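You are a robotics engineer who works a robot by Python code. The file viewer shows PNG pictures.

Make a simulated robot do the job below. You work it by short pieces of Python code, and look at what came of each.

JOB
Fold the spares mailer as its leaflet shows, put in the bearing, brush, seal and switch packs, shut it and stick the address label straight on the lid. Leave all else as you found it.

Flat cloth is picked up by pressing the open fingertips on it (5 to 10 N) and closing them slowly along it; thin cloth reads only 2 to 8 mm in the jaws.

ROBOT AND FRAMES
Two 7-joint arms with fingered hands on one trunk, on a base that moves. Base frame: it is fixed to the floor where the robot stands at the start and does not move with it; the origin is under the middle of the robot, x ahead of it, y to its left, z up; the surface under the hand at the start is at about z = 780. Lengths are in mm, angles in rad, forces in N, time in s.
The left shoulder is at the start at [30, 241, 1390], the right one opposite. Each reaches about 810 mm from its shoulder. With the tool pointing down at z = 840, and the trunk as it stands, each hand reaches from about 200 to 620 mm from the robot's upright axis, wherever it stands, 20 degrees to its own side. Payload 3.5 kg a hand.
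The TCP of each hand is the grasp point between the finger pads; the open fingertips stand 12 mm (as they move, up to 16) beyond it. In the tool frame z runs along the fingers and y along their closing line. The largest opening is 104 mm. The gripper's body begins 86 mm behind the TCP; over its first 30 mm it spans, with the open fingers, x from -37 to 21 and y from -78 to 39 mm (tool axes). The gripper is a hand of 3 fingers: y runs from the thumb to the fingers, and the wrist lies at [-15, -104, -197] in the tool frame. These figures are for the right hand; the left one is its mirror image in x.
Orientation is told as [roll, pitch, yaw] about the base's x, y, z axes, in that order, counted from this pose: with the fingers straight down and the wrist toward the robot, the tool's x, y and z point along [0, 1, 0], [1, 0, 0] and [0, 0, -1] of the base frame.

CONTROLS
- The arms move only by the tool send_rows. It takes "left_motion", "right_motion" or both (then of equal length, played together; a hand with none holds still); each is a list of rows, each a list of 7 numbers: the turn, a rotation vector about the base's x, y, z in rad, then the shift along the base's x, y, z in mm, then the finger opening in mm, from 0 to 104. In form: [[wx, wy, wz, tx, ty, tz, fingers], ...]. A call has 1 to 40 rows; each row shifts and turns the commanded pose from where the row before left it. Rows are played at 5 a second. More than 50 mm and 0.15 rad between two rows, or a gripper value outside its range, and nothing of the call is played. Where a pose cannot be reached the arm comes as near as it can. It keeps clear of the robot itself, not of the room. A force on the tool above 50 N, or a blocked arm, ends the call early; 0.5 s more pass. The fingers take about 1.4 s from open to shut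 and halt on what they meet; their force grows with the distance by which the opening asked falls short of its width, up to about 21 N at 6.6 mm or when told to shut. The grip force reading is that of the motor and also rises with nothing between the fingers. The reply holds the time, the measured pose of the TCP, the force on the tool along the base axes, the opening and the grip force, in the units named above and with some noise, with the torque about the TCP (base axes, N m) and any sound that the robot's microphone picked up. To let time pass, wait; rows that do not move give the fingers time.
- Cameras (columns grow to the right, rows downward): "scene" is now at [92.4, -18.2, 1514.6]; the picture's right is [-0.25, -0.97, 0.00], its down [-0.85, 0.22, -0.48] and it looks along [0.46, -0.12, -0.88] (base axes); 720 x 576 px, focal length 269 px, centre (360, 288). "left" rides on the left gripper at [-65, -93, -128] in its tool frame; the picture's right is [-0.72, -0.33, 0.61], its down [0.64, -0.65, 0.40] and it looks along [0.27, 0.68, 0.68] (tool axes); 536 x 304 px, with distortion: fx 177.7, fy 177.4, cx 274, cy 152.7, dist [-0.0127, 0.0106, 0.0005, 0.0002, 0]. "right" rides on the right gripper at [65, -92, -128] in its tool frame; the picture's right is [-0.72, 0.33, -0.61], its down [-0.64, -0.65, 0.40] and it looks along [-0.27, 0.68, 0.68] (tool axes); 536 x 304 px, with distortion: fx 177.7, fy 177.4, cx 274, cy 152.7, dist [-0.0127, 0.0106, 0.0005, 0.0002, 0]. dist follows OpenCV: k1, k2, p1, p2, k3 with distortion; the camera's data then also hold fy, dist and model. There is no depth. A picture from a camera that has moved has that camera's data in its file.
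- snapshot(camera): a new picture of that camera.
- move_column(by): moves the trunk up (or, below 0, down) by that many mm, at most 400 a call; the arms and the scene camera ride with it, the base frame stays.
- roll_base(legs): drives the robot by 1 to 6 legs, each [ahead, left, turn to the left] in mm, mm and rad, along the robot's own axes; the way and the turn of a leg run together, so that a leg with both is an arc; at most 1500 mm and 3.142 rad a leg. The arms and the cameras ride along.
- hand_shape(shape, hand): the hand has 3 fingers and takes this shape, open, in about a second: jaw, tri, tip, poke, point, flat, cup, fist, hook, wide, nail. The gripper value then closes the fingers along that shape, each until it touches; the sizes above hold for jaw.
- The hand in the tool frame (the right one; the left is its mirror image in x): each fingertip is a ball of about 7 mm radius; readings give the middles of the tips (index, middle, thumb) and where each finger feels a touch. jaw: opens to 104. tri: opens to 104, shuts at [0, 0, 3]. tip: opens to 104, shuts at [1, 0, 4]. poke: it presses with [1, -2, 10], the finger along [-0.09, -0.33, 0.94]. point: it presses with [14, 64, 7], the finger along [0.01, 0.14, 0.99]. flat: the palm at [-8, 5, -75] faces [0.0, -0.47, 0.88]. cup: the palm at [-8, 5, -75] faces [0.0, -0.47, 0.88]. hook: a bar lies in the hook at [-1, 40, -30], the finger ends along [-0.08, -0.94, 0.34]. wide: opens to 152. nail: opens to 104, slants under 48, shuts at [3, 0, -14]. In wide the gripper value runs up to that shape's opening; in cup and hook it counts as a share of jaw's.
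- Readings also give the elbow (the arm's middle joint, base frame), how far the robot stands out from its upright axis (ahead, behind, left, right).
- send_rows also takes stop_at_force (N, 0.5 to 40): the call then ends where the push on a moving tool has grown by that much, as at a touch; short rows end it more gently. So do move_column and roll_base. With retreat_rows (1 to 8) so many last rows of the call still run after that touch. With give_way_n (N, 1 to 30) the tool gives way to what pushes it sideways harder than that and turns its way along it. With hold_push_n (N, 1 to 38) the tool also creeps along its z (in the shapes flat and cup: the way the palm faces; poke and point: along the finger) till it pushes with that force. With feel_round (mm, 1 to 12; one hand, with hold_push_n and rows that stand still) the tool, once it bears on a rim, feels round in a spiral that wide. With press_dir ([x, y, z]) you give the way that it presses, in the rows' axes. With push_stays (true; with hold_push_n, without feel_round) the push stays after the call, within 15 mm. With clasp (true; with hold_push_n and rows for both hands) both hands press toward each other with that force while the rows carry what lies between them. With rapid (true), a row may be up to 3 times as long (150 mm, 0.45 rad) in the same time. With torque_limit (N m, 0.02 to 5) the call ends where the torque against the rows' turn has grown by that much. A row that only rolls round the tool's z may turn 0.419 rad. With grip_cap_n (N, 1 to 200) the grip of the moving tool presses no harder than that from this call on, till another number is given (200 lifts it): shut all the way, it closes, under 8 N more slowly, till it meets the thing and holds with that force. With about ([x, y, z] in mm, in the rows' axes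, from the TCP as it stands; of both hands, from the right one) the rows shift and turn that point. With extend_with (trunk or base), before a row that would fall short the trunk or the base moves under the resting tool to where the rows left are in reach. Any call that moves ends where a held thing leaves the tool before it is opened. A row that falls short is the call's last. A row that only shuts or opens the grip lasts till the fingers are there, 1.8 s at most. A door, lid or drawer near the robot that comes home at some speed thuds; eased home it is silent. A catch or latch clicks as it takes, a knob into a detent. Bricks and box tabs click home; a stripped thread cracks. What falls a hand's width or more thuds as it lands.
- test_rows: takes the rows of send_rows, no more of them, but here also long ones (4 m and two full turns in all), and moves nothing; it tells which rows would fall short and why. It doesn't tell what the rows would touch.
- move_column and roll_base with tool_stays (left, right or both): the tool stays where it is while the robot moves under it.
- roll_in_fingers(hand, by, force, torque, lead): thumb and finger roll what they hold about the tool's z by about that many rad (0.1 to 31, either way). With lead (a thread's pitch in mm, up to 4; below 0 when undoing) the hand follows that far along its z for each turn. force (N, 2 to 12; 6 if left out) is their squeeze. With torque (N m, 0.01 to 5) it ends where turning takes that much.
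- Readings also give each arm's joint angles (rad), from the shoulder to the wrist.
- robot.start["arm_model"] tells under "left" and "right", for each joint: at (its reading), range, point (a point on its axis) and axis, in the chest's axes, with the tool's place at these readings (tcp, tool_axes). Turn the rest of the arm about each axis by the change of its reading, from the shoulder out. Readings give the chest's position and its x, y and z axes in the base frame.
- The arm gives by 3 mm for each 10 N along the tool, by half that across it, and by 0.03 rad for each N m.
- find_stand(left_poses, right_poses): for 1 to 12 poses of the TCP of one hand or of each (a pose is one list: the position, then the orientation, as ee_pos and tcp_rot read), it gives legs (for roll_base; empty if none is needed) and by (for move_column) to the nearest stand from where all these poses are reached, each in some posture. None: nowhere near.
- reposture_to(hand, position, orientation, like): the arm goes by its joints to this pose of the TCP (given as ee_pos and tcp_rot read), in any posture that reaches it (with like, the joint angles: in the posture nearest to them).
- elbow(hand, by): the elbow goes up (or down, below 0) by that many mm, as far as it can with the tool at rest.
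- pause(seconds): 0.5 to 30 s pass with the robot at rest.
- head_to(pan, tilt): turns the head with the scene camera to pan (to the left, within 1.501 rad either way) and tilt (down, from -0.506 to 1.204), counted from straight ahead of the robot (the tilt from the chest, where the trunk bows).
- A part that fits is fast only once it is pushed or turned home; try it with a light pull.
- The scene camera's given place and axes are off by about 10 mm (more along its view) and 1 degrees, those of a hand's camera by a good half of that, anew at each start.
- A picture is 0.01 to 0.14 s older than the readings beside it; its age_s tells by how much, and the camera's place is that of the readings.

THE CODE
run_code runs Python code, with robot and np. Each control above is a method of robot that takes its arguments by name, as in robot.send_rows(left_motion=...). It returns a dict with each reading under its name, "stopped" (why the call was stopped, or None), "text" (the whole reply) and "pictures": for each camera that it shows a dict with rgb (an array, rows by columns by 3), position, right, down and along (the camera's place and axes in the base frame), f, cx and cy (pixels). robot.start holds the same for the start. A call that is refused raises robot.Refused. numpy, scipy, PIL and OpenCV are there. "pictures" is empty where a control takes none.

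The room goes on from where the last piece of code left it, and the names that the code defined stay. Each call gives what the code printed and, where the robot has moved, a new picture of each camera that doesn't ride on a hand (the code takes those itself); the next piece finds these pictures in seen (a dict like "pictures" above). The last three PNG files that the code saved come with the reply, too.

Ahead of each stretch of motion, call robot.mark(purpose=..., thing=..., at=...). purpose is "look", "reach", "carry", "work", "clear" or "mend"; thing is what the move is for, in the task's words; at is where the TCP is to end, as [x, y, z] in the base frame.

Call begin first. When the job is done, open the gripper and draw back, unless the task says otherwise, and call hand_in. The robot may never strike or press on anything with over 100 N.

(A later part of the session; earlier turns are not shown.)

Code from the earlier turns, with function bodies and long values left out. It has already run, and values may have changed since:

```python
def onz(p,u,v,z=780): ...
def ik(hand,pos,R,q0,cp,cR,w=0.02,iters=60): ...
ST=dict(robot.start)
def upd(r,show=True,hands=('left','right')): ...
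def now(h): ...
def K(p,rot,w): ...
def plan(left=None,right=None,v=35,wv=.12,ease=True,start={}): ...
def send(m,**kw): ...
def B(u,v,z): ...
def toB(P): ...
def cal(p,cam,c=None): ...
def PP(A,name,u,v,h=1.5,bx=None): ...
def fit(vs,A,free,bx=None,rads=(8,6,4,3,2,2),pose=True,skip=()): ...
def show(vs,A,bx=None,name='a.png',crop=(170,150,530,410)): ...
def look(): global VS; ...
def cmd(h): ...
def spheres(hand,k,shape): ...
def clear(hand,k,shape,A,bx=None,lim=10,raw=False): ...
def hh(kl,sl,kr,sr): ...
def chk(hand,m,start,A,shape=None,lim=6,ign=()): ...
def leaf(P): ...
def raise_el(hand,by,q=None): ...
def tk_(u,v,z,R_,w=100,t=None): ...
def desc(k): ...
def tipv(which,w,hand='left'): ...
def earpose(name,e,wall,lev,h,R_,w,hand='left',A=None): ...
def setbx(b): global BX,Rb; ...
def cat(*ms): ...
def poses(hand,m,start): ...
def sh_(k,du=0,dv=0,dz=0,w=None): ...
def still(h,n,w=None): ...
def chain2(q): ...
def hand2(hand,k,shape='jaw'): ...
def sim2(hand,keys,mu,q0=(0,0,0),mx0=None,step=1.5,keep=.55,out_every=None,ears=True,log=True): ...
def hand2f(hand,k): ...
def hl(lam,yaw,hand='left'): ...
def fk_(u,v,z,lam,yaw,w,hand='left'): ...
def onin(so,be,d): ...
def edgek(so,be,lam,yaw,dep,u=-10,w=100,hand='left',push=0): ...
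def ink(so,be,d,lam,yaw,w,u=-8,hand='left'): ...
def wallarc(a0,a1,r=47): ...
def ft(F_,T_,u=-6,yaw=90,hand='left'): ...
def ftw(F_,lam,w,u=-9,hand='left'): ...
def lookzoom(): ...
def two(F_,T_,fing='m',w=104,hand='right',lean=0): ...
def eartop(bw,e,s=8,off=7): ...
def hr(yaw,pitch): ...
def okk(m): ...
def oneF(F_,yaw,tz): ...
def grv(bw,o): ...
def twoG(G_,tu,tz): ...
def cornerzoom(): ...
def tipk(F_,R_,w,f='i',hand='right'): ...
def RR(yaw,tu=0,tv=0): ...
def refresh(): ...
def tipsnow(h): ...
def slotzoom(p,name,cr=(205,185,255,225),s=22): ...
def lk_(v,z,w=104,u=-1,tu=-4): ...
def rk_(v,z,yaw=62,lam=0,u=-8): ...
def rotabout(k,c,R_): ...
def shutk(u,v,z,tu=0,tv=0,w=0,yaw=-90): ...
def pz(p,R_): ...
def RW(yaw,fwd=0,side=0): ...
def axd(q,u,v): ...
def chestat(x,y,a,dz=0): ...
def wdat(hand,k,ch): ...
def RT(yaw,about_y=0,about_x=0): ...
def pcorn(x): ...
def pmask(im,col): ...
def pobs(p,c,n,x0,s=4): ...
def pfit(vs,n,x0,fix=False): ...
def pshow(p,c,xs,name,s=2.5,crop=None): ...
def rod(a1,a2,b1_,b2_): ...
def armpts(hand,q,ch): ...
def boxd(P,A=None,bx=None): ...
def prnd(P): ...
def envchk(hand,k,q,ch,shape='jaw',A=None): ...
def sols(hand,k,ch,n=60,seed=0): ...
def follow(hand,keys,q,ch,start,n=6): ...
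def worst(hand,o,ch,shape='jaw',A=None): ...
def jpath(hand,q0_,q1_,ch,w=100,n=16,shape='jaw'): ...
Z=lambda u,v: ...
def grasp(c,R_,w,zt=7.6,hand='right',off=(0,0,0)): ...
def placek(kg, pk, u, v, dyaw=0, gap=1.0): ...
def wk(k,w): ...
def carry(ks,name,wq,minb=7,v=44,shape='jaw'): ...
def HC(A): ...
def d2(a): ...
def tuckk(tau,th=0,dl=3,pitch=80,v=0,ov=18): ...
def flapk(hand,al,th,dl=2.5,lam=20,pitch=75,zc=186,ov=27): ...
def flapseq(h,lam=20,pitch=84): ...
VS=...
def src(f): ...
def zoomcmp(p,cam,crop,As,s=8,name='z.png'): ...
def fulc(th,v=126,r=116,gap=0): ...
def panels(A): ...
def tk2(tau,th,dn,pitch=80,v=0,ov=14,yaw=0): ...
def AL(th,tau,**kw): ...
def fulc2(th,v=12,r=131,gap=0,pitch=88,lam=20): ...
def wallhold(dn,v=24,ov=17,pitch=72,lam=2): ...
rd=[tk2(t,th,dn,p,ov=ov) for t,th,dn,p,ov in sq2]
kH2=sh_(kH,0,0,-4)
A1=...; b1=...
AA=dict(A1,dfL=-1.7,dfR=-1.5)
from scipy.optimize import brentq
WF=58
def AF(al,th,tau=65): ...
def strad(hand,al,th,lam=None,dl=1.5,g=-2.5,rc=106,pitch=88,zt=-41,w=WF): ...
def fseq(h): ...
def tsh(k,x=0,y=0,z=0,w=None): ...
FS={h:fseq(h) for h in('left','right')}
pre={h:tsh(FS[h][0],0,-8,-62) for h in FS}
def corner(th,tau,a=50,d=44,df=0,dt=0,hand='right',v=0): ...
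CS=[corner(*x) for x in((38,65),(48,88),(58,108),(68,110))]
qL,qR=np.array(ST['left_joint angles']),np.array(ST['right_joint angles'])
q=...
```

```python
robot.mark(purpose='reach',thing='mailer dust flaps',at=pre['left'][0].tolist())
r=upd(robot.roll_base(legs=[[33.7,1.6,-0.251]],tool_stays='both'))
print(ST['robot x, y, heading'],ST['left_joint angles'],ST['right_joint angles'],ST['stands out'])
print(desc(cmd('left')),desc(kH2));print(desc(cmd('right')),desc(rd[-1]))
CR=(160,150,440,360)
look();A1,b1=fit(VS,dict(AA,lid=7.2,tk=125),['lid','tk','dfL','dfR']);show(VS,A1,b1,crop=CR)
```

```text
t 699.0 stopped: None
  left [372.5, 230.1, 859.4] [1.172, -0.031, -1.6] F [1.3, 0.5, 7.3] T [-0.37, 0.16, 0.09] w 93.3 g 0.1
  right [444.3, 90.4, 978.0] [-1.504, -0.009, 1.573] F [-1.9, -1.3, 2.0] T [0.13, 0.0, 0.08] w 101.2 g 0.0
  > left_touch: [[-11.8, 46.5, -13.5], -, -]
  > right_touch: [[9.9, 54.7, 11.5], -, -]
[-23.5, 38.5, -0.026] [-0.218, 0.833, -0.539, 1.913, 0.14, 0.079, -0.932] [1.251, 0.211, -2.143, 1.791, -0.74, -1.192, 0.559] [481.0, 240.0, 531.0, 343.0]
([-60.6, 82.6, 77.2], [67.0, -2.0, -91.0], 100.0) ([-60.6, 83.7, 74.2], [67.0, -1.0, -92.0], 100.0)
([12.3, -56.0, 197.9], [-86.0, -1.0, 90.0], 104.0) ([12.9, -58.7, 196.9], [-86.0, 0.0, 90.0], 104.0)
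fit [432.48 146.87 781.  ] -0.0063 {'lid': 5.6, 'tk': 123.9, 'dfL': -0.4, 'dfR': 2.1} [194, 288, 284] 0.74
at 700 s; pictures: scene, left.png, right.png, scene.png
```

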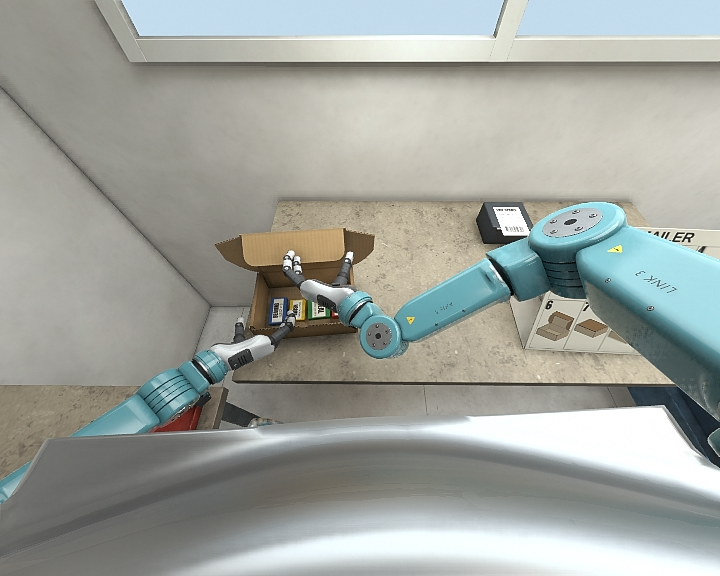

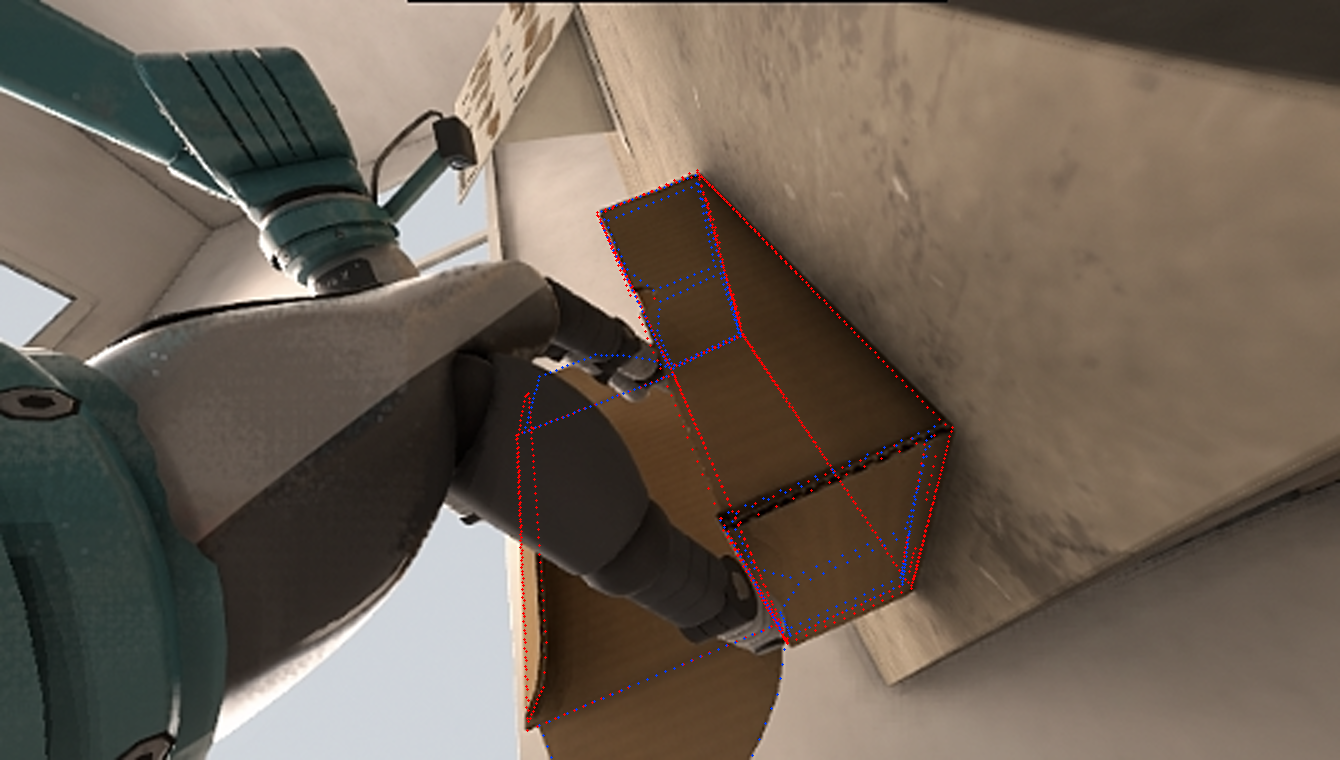

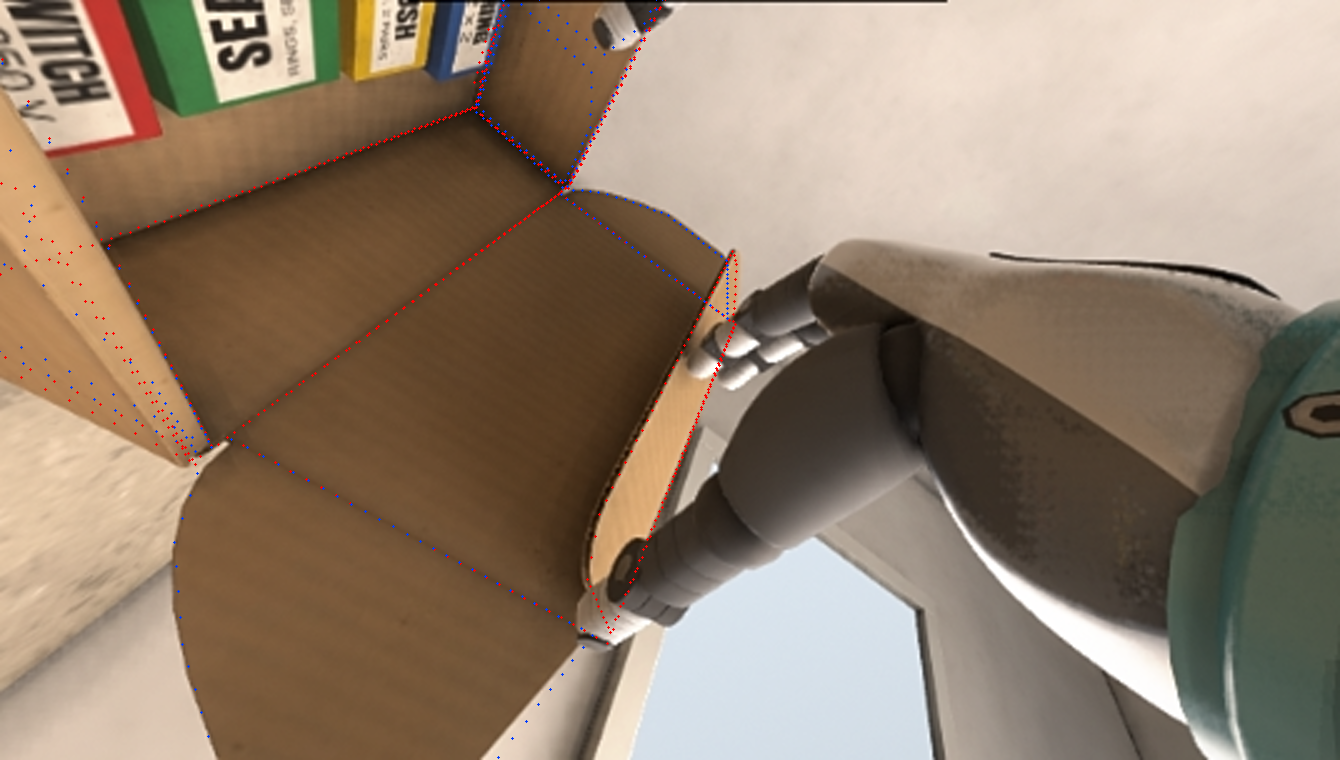

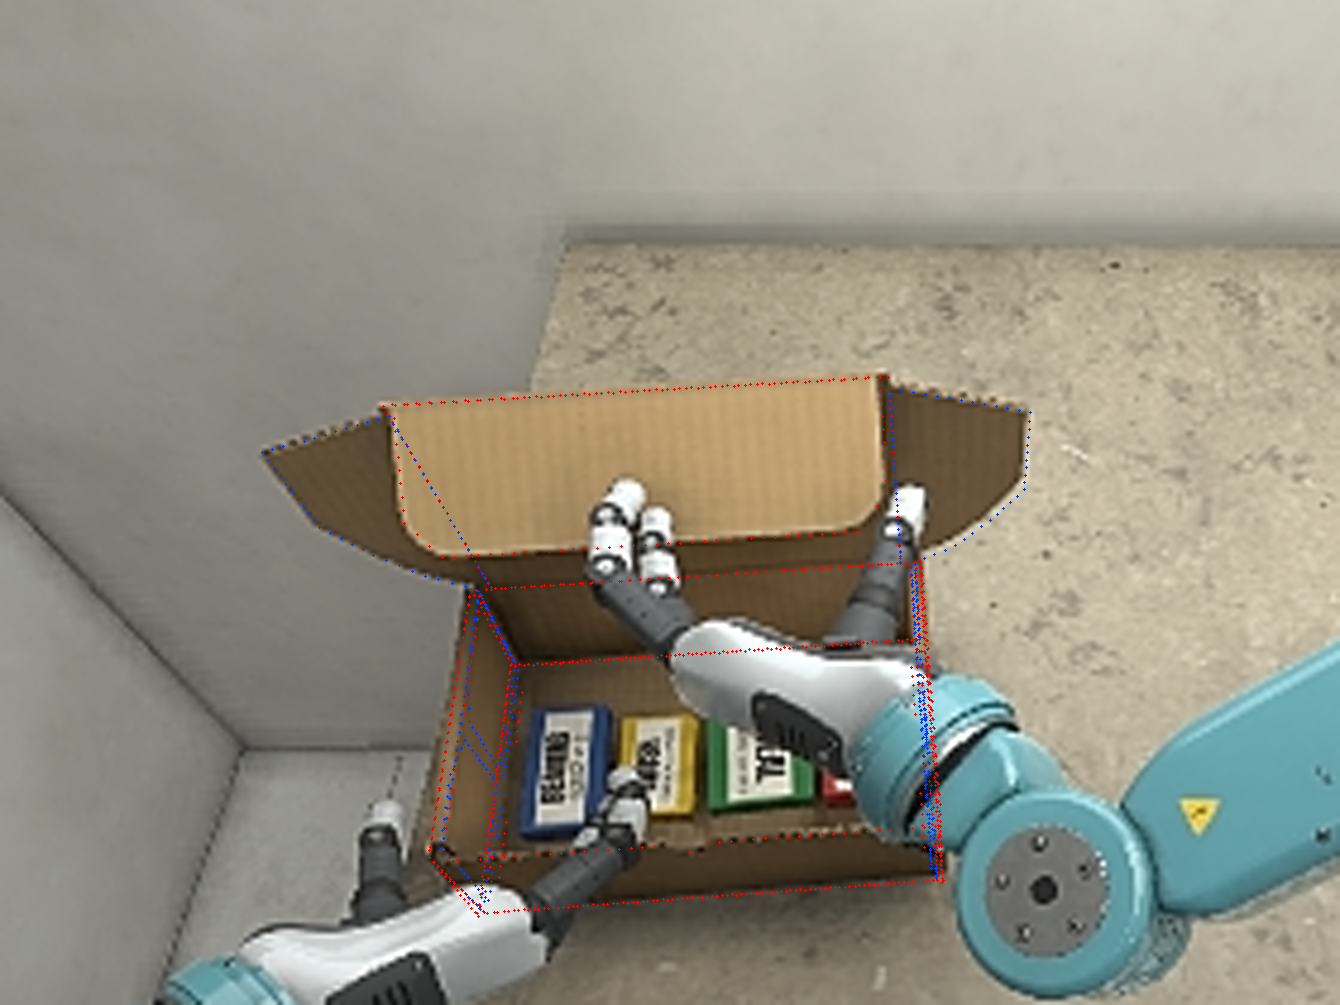

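```python
setbx(b1);AA=dict(AA,lid=13.7,tk=65,dfL=-1.2,dfR=-1.0)
FS={h:fseq(h) for h in('left','right')};pre={h:tsh(FS[h][0],0,-9,-62) for h in FS}
relR=[tk2(t,th,dn,p,ov=21) for t,th,dn,p in[(108,7,3.5,86),(90,9.5,2.5,86),(74,11.5,0,86)]]
print([desc(k) for k in relR],desc(pre['right']),desc(pre['left']))
tR=[K(B(-22,-75,259),RR(90,-86,-3),100),K(B(-32,-125,238),RR(90,-87,-17),85),K(B(-8,-168,200),RR(90,-88,-34),66),pre['right']]
tL=[sh_(kH2,0,2,30),K(B(-50,125,142),RR(-90,-77,16),85),K(B(-12,165,175),RR(-90,-85,34),66),pre['left']]
ma=plan(right=relR,v=18,start={'right':rd[-1]},ease=False)
mb=plan(left=tL,right=tR,v=28,start={'left':kH2,'right':relR[-1]})
m=cat(ma,mb);okk(m)
for tau in(60,72):
    print('tau',tau);chk('right',mb,relR[-1],AF(-1.2,12,tau),'jaw',lim=12)
chk('left',mb,kH2,AF(-1.2,12,65),'jaw',lim=8)
mf=plan(left=FS['left'],right=FS['right'],v=20,start=pre);okk(cat(mb if False else m,mf)) if len(m['left_motion'])+len(mf['left_motion'])<=40 else print('long',len(m['left_motion']),len(mf['left_motion']))
```

```text
[([13.8, -59.0, 215.3], [-86.0, -0.0, 90.0], 104.0), ([5.0, -59.0, 227.3], [-86.0, -0.0, 90.0], 104.0), ([1.1, -59.0, 241.0], [-86.0, -0.0, 90.0], 104.0)] ([42.8, -174.7, 185.1], [-89.0, -1.0, 134.0], 58.0) ([42.8, 174.7, 185.1], [89.0, -1.0, -134.0], 58.0)
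13 rows: every row is in reach
tau 60
  row 0 right {'tk': (-4.8, [6, 59, -4])}
  row 1 right {'tk': (5.1, [6, 57, 3])}
  row 2 right {'tk': (10.7, [6, 53, 3])}
tau 72
  row 0 right {'tk': (8.9, [7, 60, -12])}
  row 0 left {'fw': (6.6, [-7, 59, -12])}
30 rows: every row is in reach
at 700 s; pictures: scene
```

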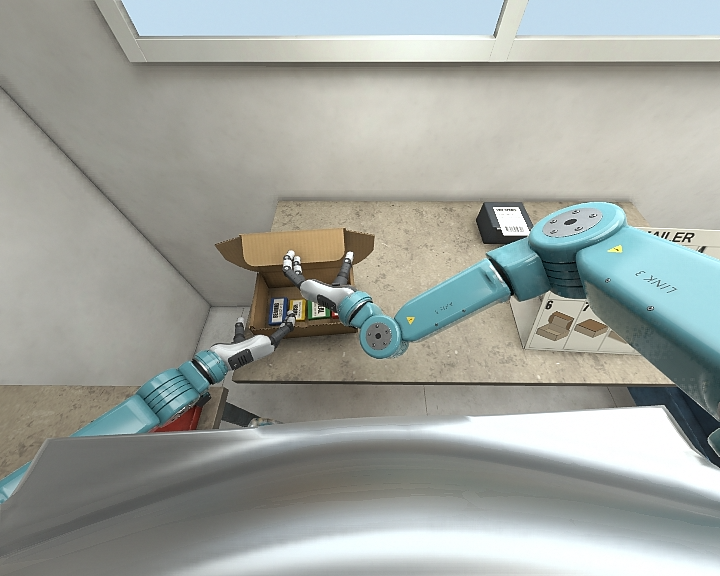

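```python
relR=[tk2(t,th,dn,p,ov=21) for t,th,dn,p in[(108,7,3.5,86),(90,9.5,2.5,86),(74,11.5,0,86)]]+[K(B(-1,-60,258),RR(90,-86),104)]
tR[0]=K(B(-26,-80,261),RR(90,-86,-4),98)
ma=plan(right=relR,v=18,start={'right':rd[-1]},ease=False)
mb=plan(left=tL,right=tR,v=28,start={'left':kH2,'right':relR[-1]})
chk('right',mb,relR[-1],AF(-1.2,12,60),'jaw',lim=12)
m=cat(ma,mb)
if okk(m):
    robot.mark(purpose='clear',thing='mailer tuck flap',at=relR[-1][0].tolist())
    send(ma)
    robot.mark(purpose='reach',thing='mailer dust flaps',at=pre['right'][0].tolist())
    send(mb)
    print(ST['left_joint angles'],ST['right_joint angles'],ST['right_elbow'])
    print(desc(cmd('left')),desc(now('left')));print(desc(cmd('right')),desc(now('right')))
    look();A1,b1=fit(VS,AF(-1,12,65),['lid','tk','dfL','dfR'],rads=(12,10,8,6,4,3,2,2));show(VS,A1,b1,crop=CR)
```

```text
row 0 right {'tk': (4.7, [6, 59, -4])}
  row 1 right {'tk': (9.6, [6, 56, 3])}
14 rows: every row is in reach
t 701.3 stopped: None
  left [372.9, 230.4, 859.8] [1.174, -0.034, -1.598] F [0.9, 1.3, 2.7] T [-0.13, 0.02, 0.05] w 96.2 g 0.1
  right [431.1, 87.2, 1040.2] [-1.502, -0.007, 1.568] F [0.6, 0.2, 0.5] T [-0.02, 0.01, 0.01] w 103.6 g 0.0
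  > left_touch: [[-12.8, 52.7, -12.6], -, -]
  > right joints allow a turn about the tool's z of: [2.269, -2.443]
t 703.8 stopped: None
  left [475.7, 320.4, 970.3] [1.547, -0.045, -2.355] F [0.0, 0.1, -0.2] T [0.02, 0.0, -0.01] w 59.6 g 1.1
  right [471.5, -25.6, 966.6] [-1.543, -0.027, 2.339] F [0.8, 0.1, 0.1] T [0.02, -0.04, -0.01] w 56.5 g 0.1
  > left joints allow a turn about the tool's z of: [1.571, -3.142]
  > right joints allow a turn about the tool's z of: [1.571, -1.745]
[0.656, 0.873, -0.864, 0.908, -0.351, 1.508, -0.398] [1.395, 0.567, -2.281, 1.34, -2.325, -0.986, 2.04] [264.8, -356.5, 1199.5]
([42.3, 173.8, 188.8], [89.0, -3.0, -135.0], 58.0) ([42.1, 173.8, 189.3], [89.0, -3.0, -135.0], 58.0)
([41.4, -172.5, 185.7], [-88.0, -2.0, 134.0], 58.0) ([40.1, -172.2, 185.6], [-88.0, -2.0, 134.0], 58.0)
fit [435.11 147.1  781.  ] 0.0068 {'lid': 9.3, 'tk': 73.4, 'dfL': -3.2, 'dfR': -0.5} [333, 354, 454] 0.63
at 704 s; pictures: scene, left.png, right.png, scene.png
```

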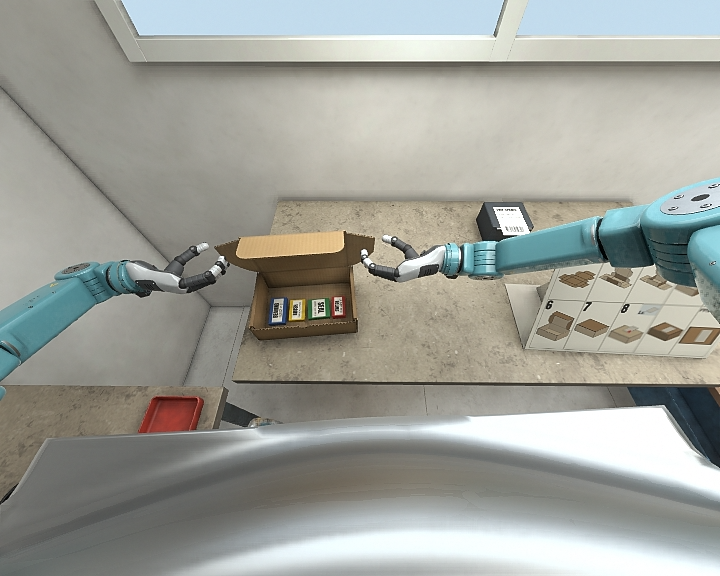

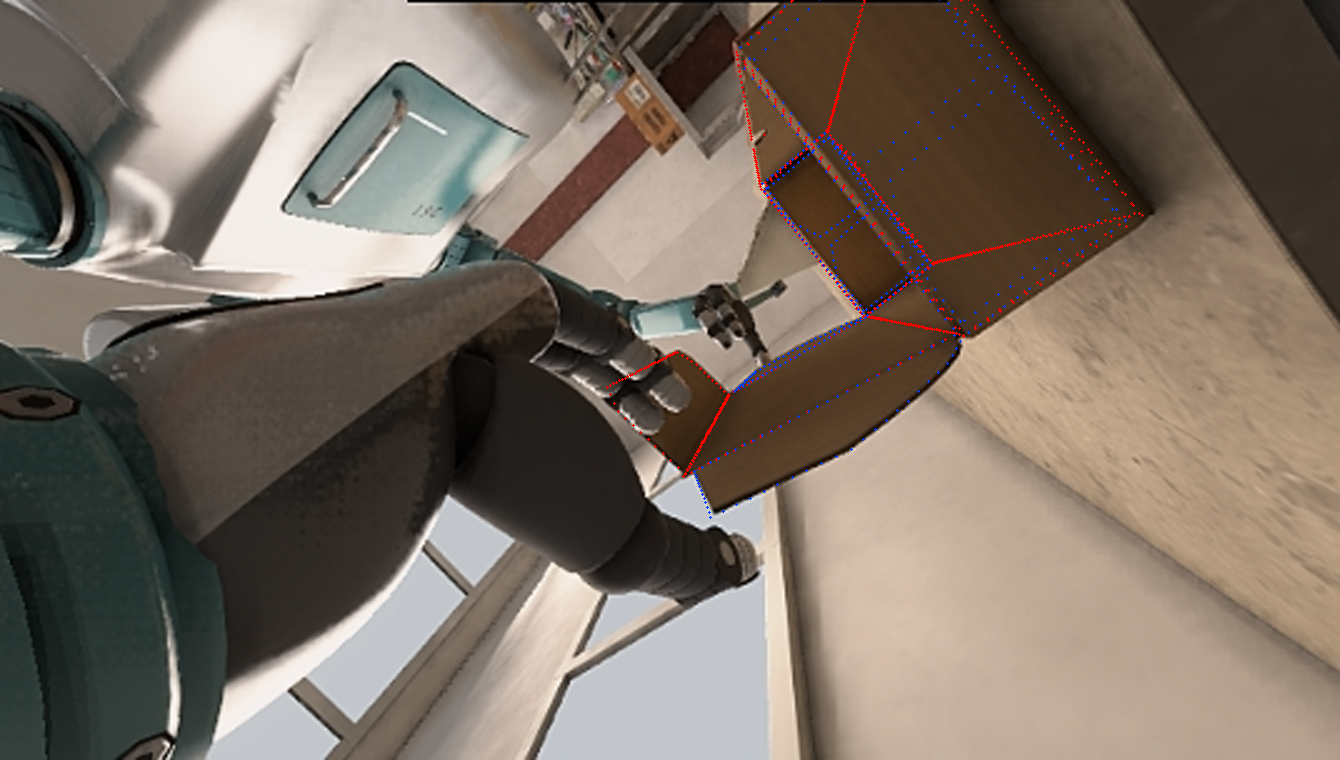

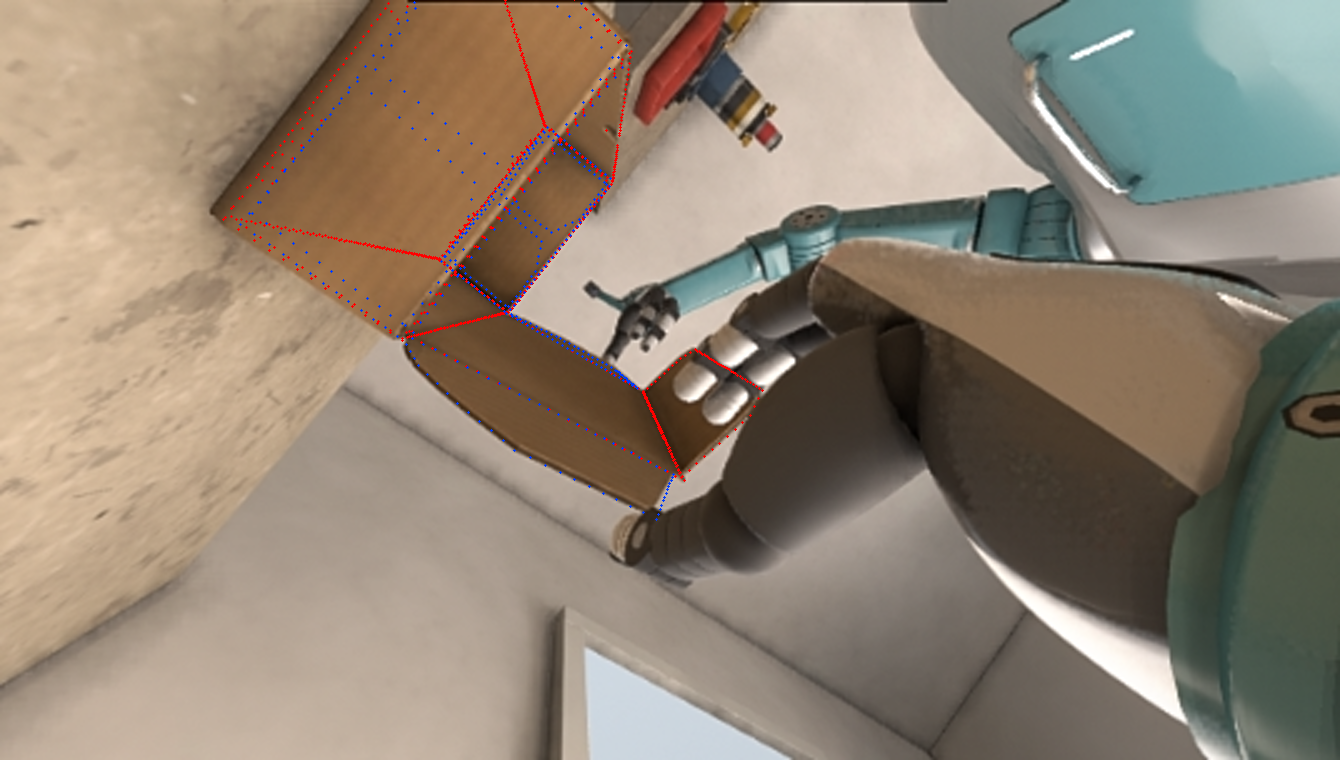

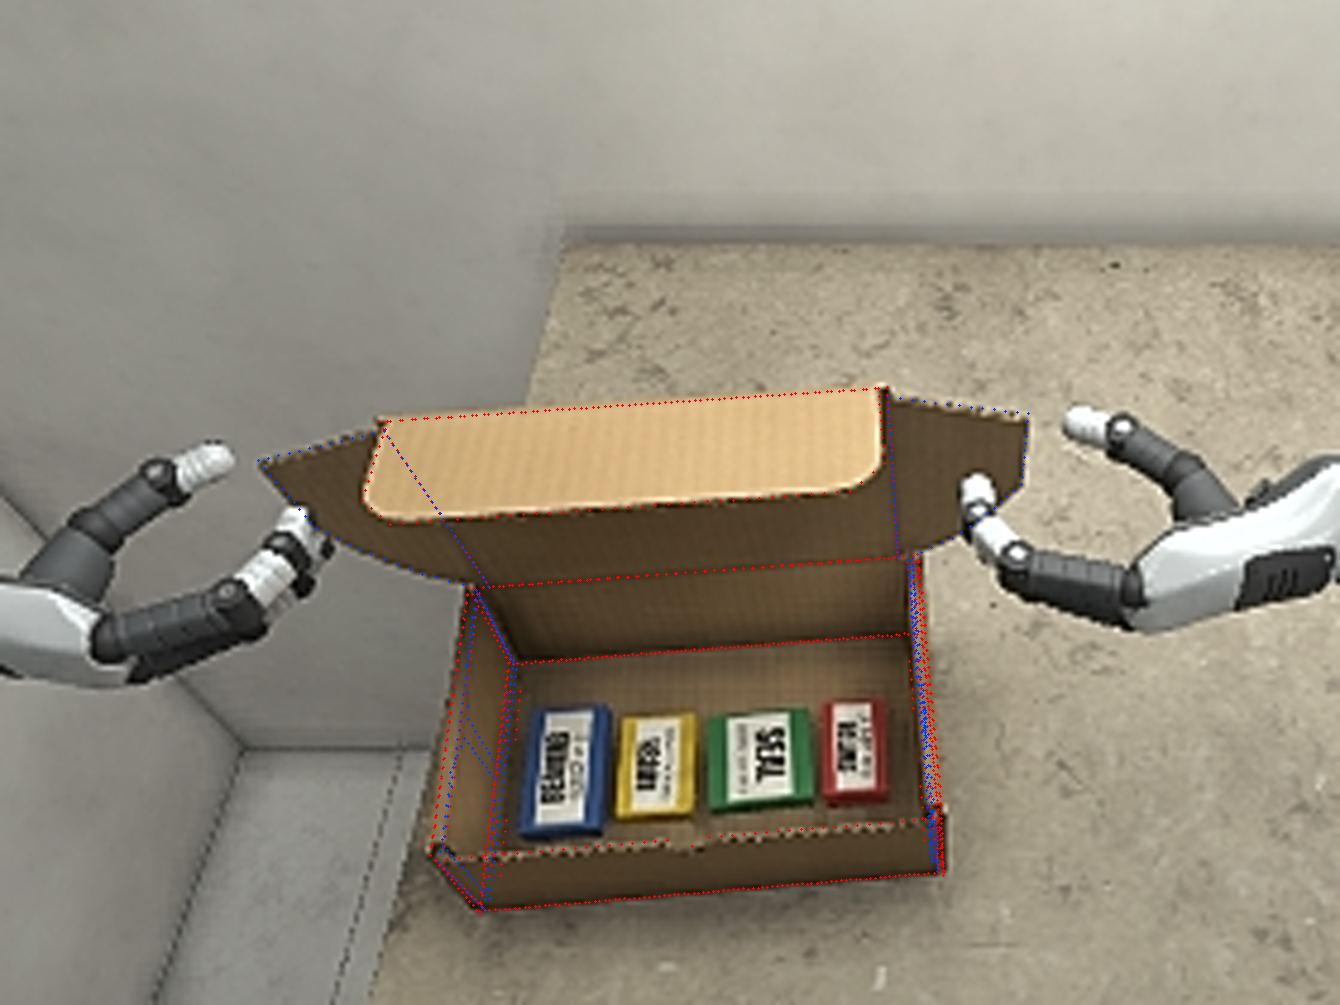

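```python
setbx(b1);AA=dict(A1)
def AF(al,th,tau=73): return dict(AA,lid=90-AA['bw']+th,tk=tau,dfL=al,dfR=al)
k0={h:cmd(h) for h in('left','right')};print({h:ST[h+'_fingertips'] for h in k0})
F1={h:[strad(h,al,5,dl=2)[0] for al in(-2,10,24,38,52)] for h in k0}
ap={h:[tsh(F1[h][0],0,-8,-32),tsh(F1[h][0],0,-5,-10),F1[h][0]] for h in k0}
ma=plan(left=ap['left'],right=ap['right'],v=14,start=k0)
mb=plan(left=F1['left'][1:],right=F1['right'][1:],v=8,wv=.08,start={h:F1[h][0] for h in k0})
for h in k0: chk(h,ma,k0[h],AA,'jaw',lim=6)
if okk(cat(ma,mb)):
    robot.mark(purpose='reach',thing='mailer dust flaps',at=F1['right'][0][0].tolist())
    send(ma)
    if ST.get('stopped') is None and max(np.linalg.norm(ST[h+'_wrist_force']) for h in k0)<14:
        robot.mark(purpose='work',thing='mailer dust flaps',at=F1['right'][-1][0].tolist())
        send(mb)
    look();A1,b1=fit(VS,AF(48,6),['lid','tk','dfL','dfR'],rads=(12,10,8,6,4,3,2,2));show(VS,A1,b1,crop=CR)
```

```text
{'left': [[-6.4, 34.5, 4.5], [11.3, 36.6, 3.9], [-0.6, -38.4, 3.3]], 'right': [[5.7, 35.1, 4.8], [-11.1, 34.8, 4.4], [0.0, -37.1, 2.4]]}
  row 3 left {'dfL': (4.8, [11, 36, 4])}
  row 4 left {'lid': (-2.4, [11, 36, 4]), 'dfL': (-2.4, [11, 36, 4])}
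  row 5 left {'lid': (-6.8, [11, 36, 4]), 'dfL': (0.7, [11, 36, 4])}
  row 6 left {'lid': (-8.0, [11, 36, 4]), 'dfL': (-2.9, [-5, -30, -58])}
  row 3 right {'dfR': (5.4, [-11, 36, 4])}
  row 4 right {'lid': (-1.8, [-11, 36, 4]), 'dfR': (-1.9, [-11, 36, 4])}
  row 5 right {'lid': (-6.7, [-11, 36, 4]), 'dfR': (0.5, [-11, 36, 4])}
  row 6 right {'lid': (-8.0, [-11, 36, 4]), 'dfR': (-3.7, [5, -30, -58])}
18 rows: every row is in reach
t 705.6 stopped: None
  left [517.5, 272.3, 964.6] [1.545, -0.022, -2.335] F [-0.5, -0.2, -0.6] T [-0.03, 0.0, -0.07] w 57.6 g 0.1
  right [520.8, 22.3, 965.3] [-1.544, -0.026, 2.348] F [-0.2, -0.3, 1.0] T [0.01, 0.0, -0.04] w 57.5 g 0.0
  > left_touch: [-, [14.2, 33.9, 10.9], -]
  > left joints allow a turn about the tool's z of: [1.571, -1.047]
  > right joints allow a turn about the tool's z of: [1.222, -1.745]
t 708.3 stopped: None
  left [494.3, 268.1, 959.5] [1.535, 0.001, -1.618] F [-0.4, 3.1, -0.9] T [-0.02, -0.03, -0.13] w 57.6 g 0.0
  right [495.5, 24.9, 957.7] [-1.54, -0.003, 1.637] F [-0.9, -3.8, 0.2] T [-0.01, 0.02, 0.07] w 60.1 g 0.0
  > left_touch: [-, [16.6, 34.5, 12.1], [-0.6, -35.9, -29.5]]
  > right_touch: [-, -, [1.2, -35.7, -30.6]]
  > left joints allow a turn about the tool's z of: [3.665, -2.618]
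  > right joints allow a turn about the tool's z of: [2.094, -3.316]
fit [437.36 148.39 781.  ] -0.0001 {'lid': 4.0, 'tk': 77.7, 'dfL': 42.7, 'dfR': 38.7} [208, 182, 393] 0.7
at 708 s; pictures: scene, left.png, right.png, scene.png
```

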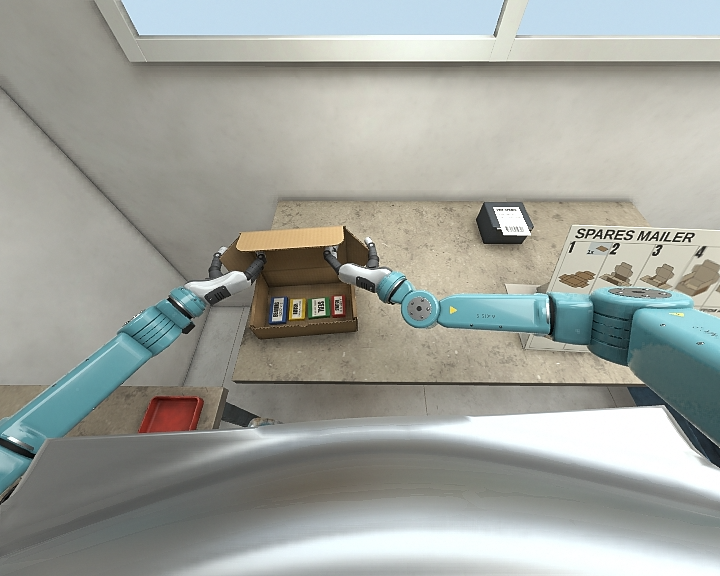

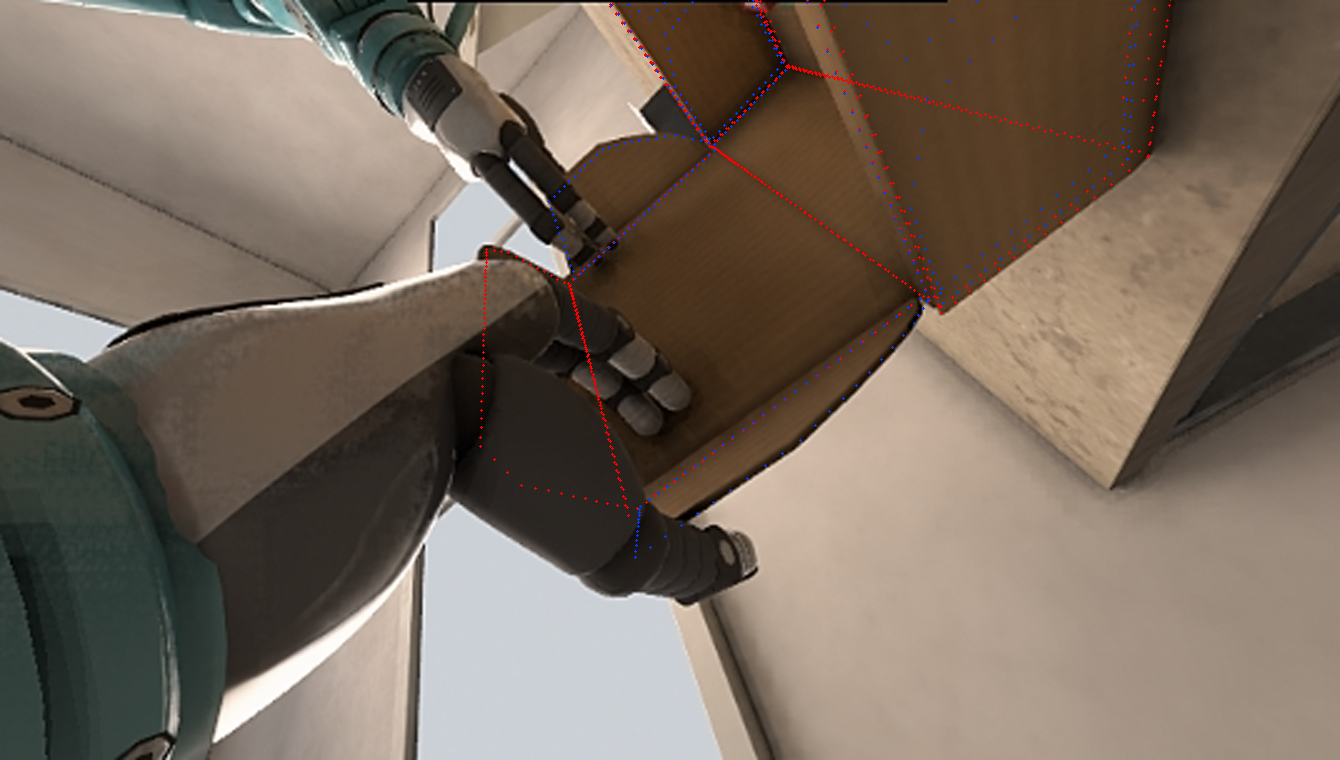

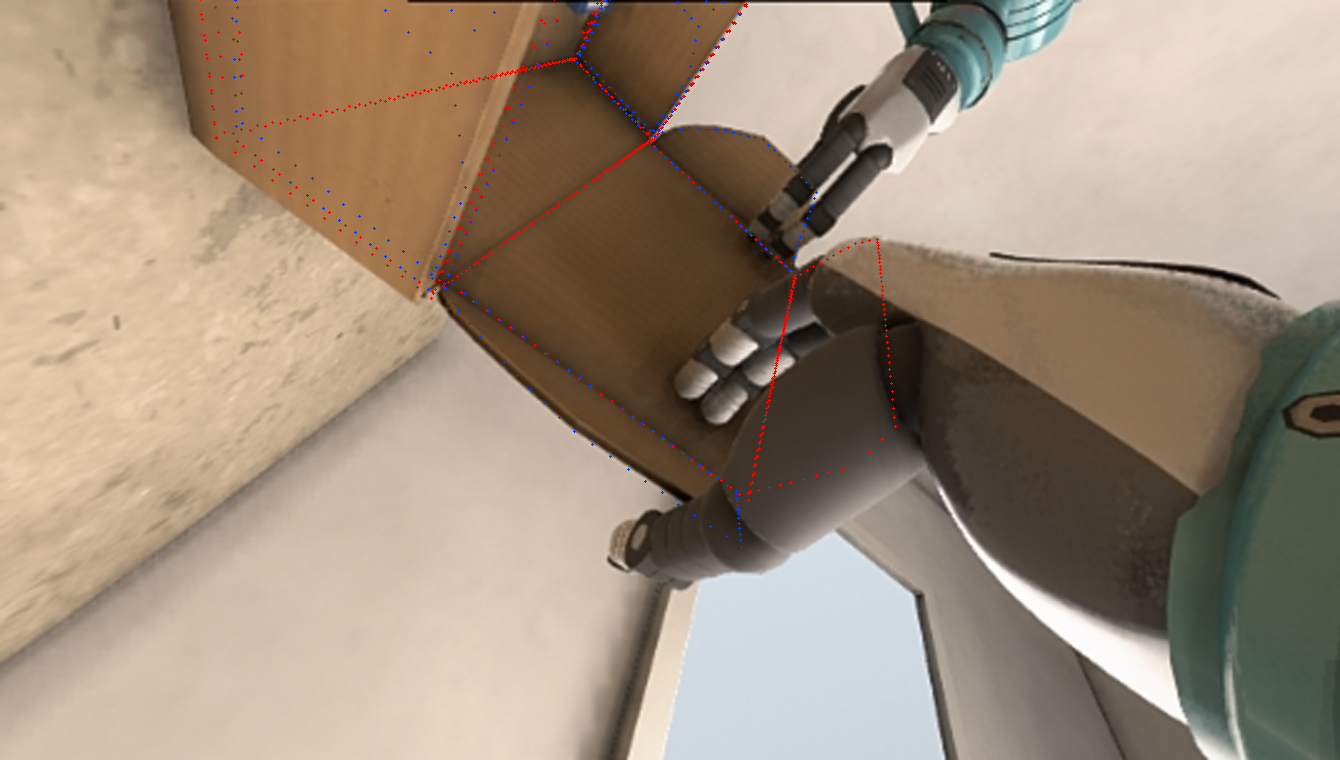

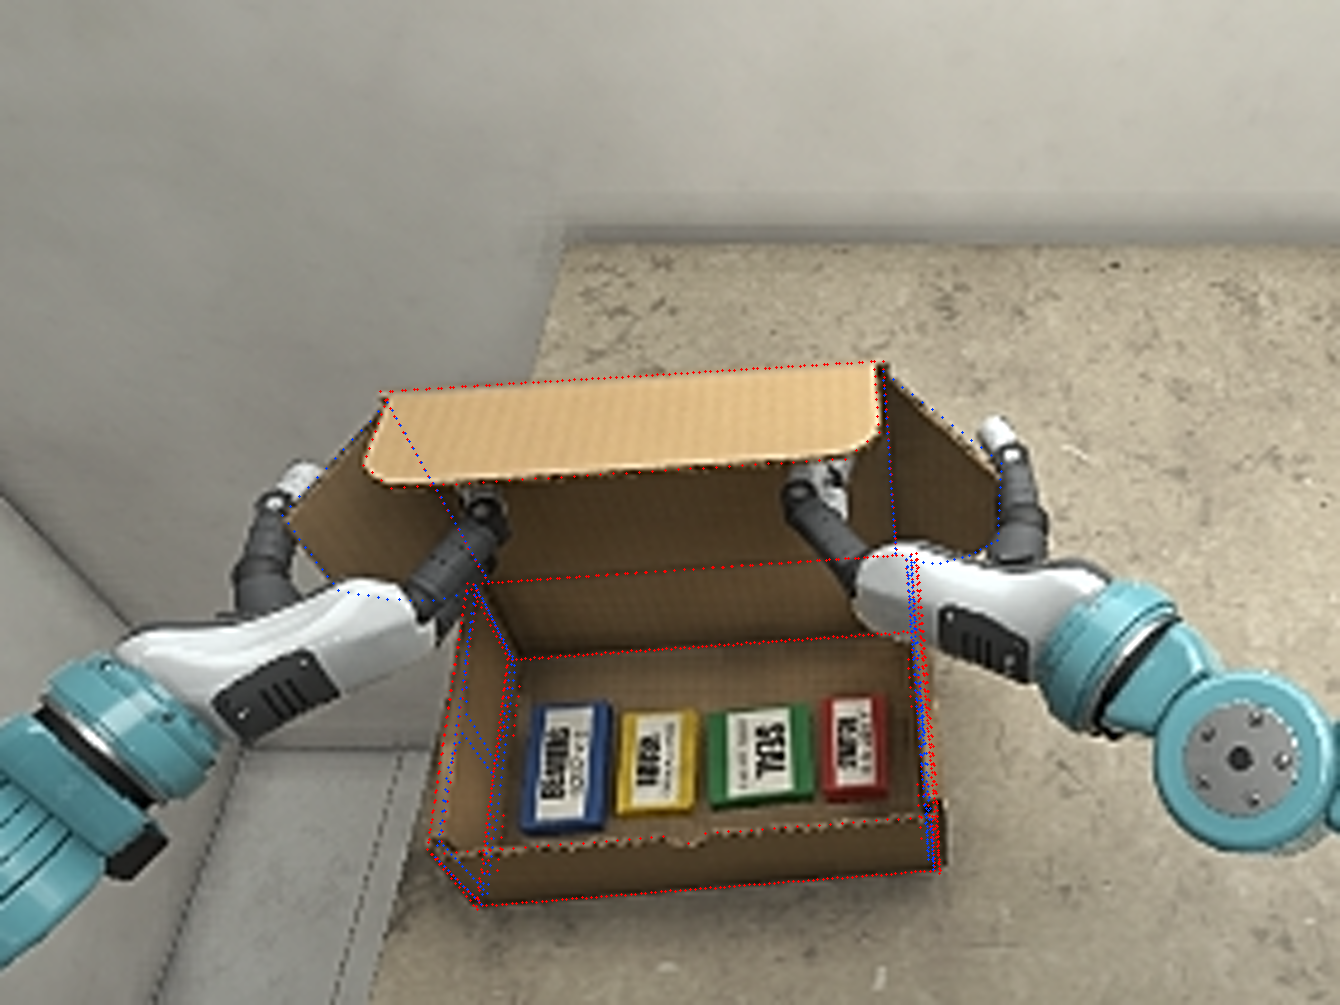

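```python
setbx(b1);AA=dict(A1)
cp_={'left':np.array([-.6,-35.9,-29.5]),'right':np.array([1.2,-35.7,-30.6])}
kc={h:F1[h][-1] for h in cp_}
for h in cp_:
    k=now(h);c=toB(k[0]+k[1]@cp_[h]);c2=toB(kc[h][0]+kc[h][1]@cp_[h]);print(h,c.round(1),c2.round(1),'al',np.degrees(np.arccos((abs(c[1])-110.4)/63)).round(1),ST[h+'_fingertips'][2],desc(k),desc(kc[h]))
    nm='dfL' if h=='left' else 'dfR';print('  model edge',toB(PP(AA,nm,149.2+106,173.1*np.sign(c[1]),0)).round(1), (np.linalg.inv(panels(AA)[nm][0])@np.r_[c,1]).round(1))
```

```text
left [ 29.2 157.  179. ] [ 28.6 156.4 178.7] al 42.3 [0.0, -36.2, 3.0] ([56.9, 119.7, 178.5], [88.0, 0.0, -93.0], 58.0) ([56.3, 119.0, 178.3], [88.0, -0.0, -93.0], 58.0)
  model edge [ 31.6 157.2 178.5] [255.8 174.6   2.    1. ]
right [  30.  -161.1  176.3] [  29.6 -158.4  178.1] al 36.4 [0.1, -36.9, 3.6] ([58.2, -123.5, 176.7], [-88.0, -0.0, 94.0], 58.0) ([58.0, -120.8, 178.3], [-88.0, -0.0, 94.0], 58.0)
  model edge [  35.1 -160.1  178.6] [ 253.1 -177.2    3.4    1. ]
at 708 s; pictures: none, as the robot has not moved
```

```python
OFF={'left':0,'right':2.0}
def edgek(h,al,th,lam=-2,pitch=88,dl=1.0,rc=105):
    s=1 if h=='left' else -1;nm='dfL' if s>0 else 'dfR';E=PP(AF(al,th),nm,149.2+rc,173.1*s,0);R_=RR(-90*s,-pitch,lam*s)
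    return sh_(K(E-R_@np.array([-s,-35.8,-30]),R_,WF),0,-s*(dl+OFF[h]),0)
def ttk(h,al,th,lam=-2,pitch=88,dl=3.0,rc=104,wc=31):
    s=1 if h=='left' else -1;nm='dfL' if s>0 else 'dfR';E=PP(AF(al,th),nm,149.2+rc,(109.4+wc)*s,-7.3);R_=RR(-90*s,-pitch,lam*s)
    return sh_(K(E-R_@np.array([0,-36.8,3.2]),R_,WF),0,-s*(dl+OFF[h]),0)
F2={h:[edgek(h,52,4,1),edgek(h,66,4,-1),edgek(h,79,4),ttk(h,86,4.5,dl=2.2),ttk(h,94,5)] for h in OFF}
for h in OFF: print(desc(kc[h]),[desc(k)[0] for k in F2[h]])
print(hh(F2['left'][-1],'jaw',F2['right'][-1],'jaw'))
m=plan(left=F2['left'],right=F2['right'],v=8,start=kc)
if okk(m):
    robot.mark(purpose='work',thing='mailer dust flaps',at=F2['right'][-1][0].tolist())
    send(m)
    look();A1,b1=fit(VS,AF(92,5),['lid','tk','dfL','dfR'],rads=(10,8,6,4,3,2,2));show(VS,A1,b1,crop=CR)
```

```text
([56.3, 119.0, 178.3], [88.0, -0.0, -93.0], 58.0) [[51.1, 112.5, 175.7], [44.1, 100.4, 175.0], [40.0, 87.3, 174.7], [37.9, 81.3, 175.7], [35.8, 76.1, 175.3]]
([58.0, -120.8, 178.3], [-88.0, -0.0, 94.0], 58.0) [[51.1, -110.5, 175.7], [44.1, -98.4, 175.0], [40.0, -85.3, 174.7], [37.9, -79.3, 175.7], [35.8, -74.1, 175.3]]
21.3
8 rows: every row is in reach
t 710.4 stopped: None
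  left [473.9, 224.6, 956.6] [1.537, 0.007, -1.538] F [-0.5, 2.9, -0.7] T [0.0, -0.01, 0.03] w 62.0 g 0.1
  right [474.0, 73.3, 957.2] [-1.54, -0.003, 1.536] F [0.5, -3.2, -1.2] T [0.01, 0.0, 0.0] w 59.8 g 0.0
  > left_touch: [-, -, [0.8, -32.1, 3.3]]
  > right_touch: [-, -, [0.0, -33.0, 3.9]]
  > left joints allow a turn about the tool's z of: [3.316, -2.094]
  > right joints allow a turn about the tool's z of: [1.571, -2.618]
fit [438.26 147.72 781.  ] -0.0041 {'lid': 5.9, 'tk': 78.5, 'dfL': 93.8, 'dfR': 101.4} [226, 198, 266] 0.76
at 711 s; pictures: scene, left.png, right.png, scene.png
```

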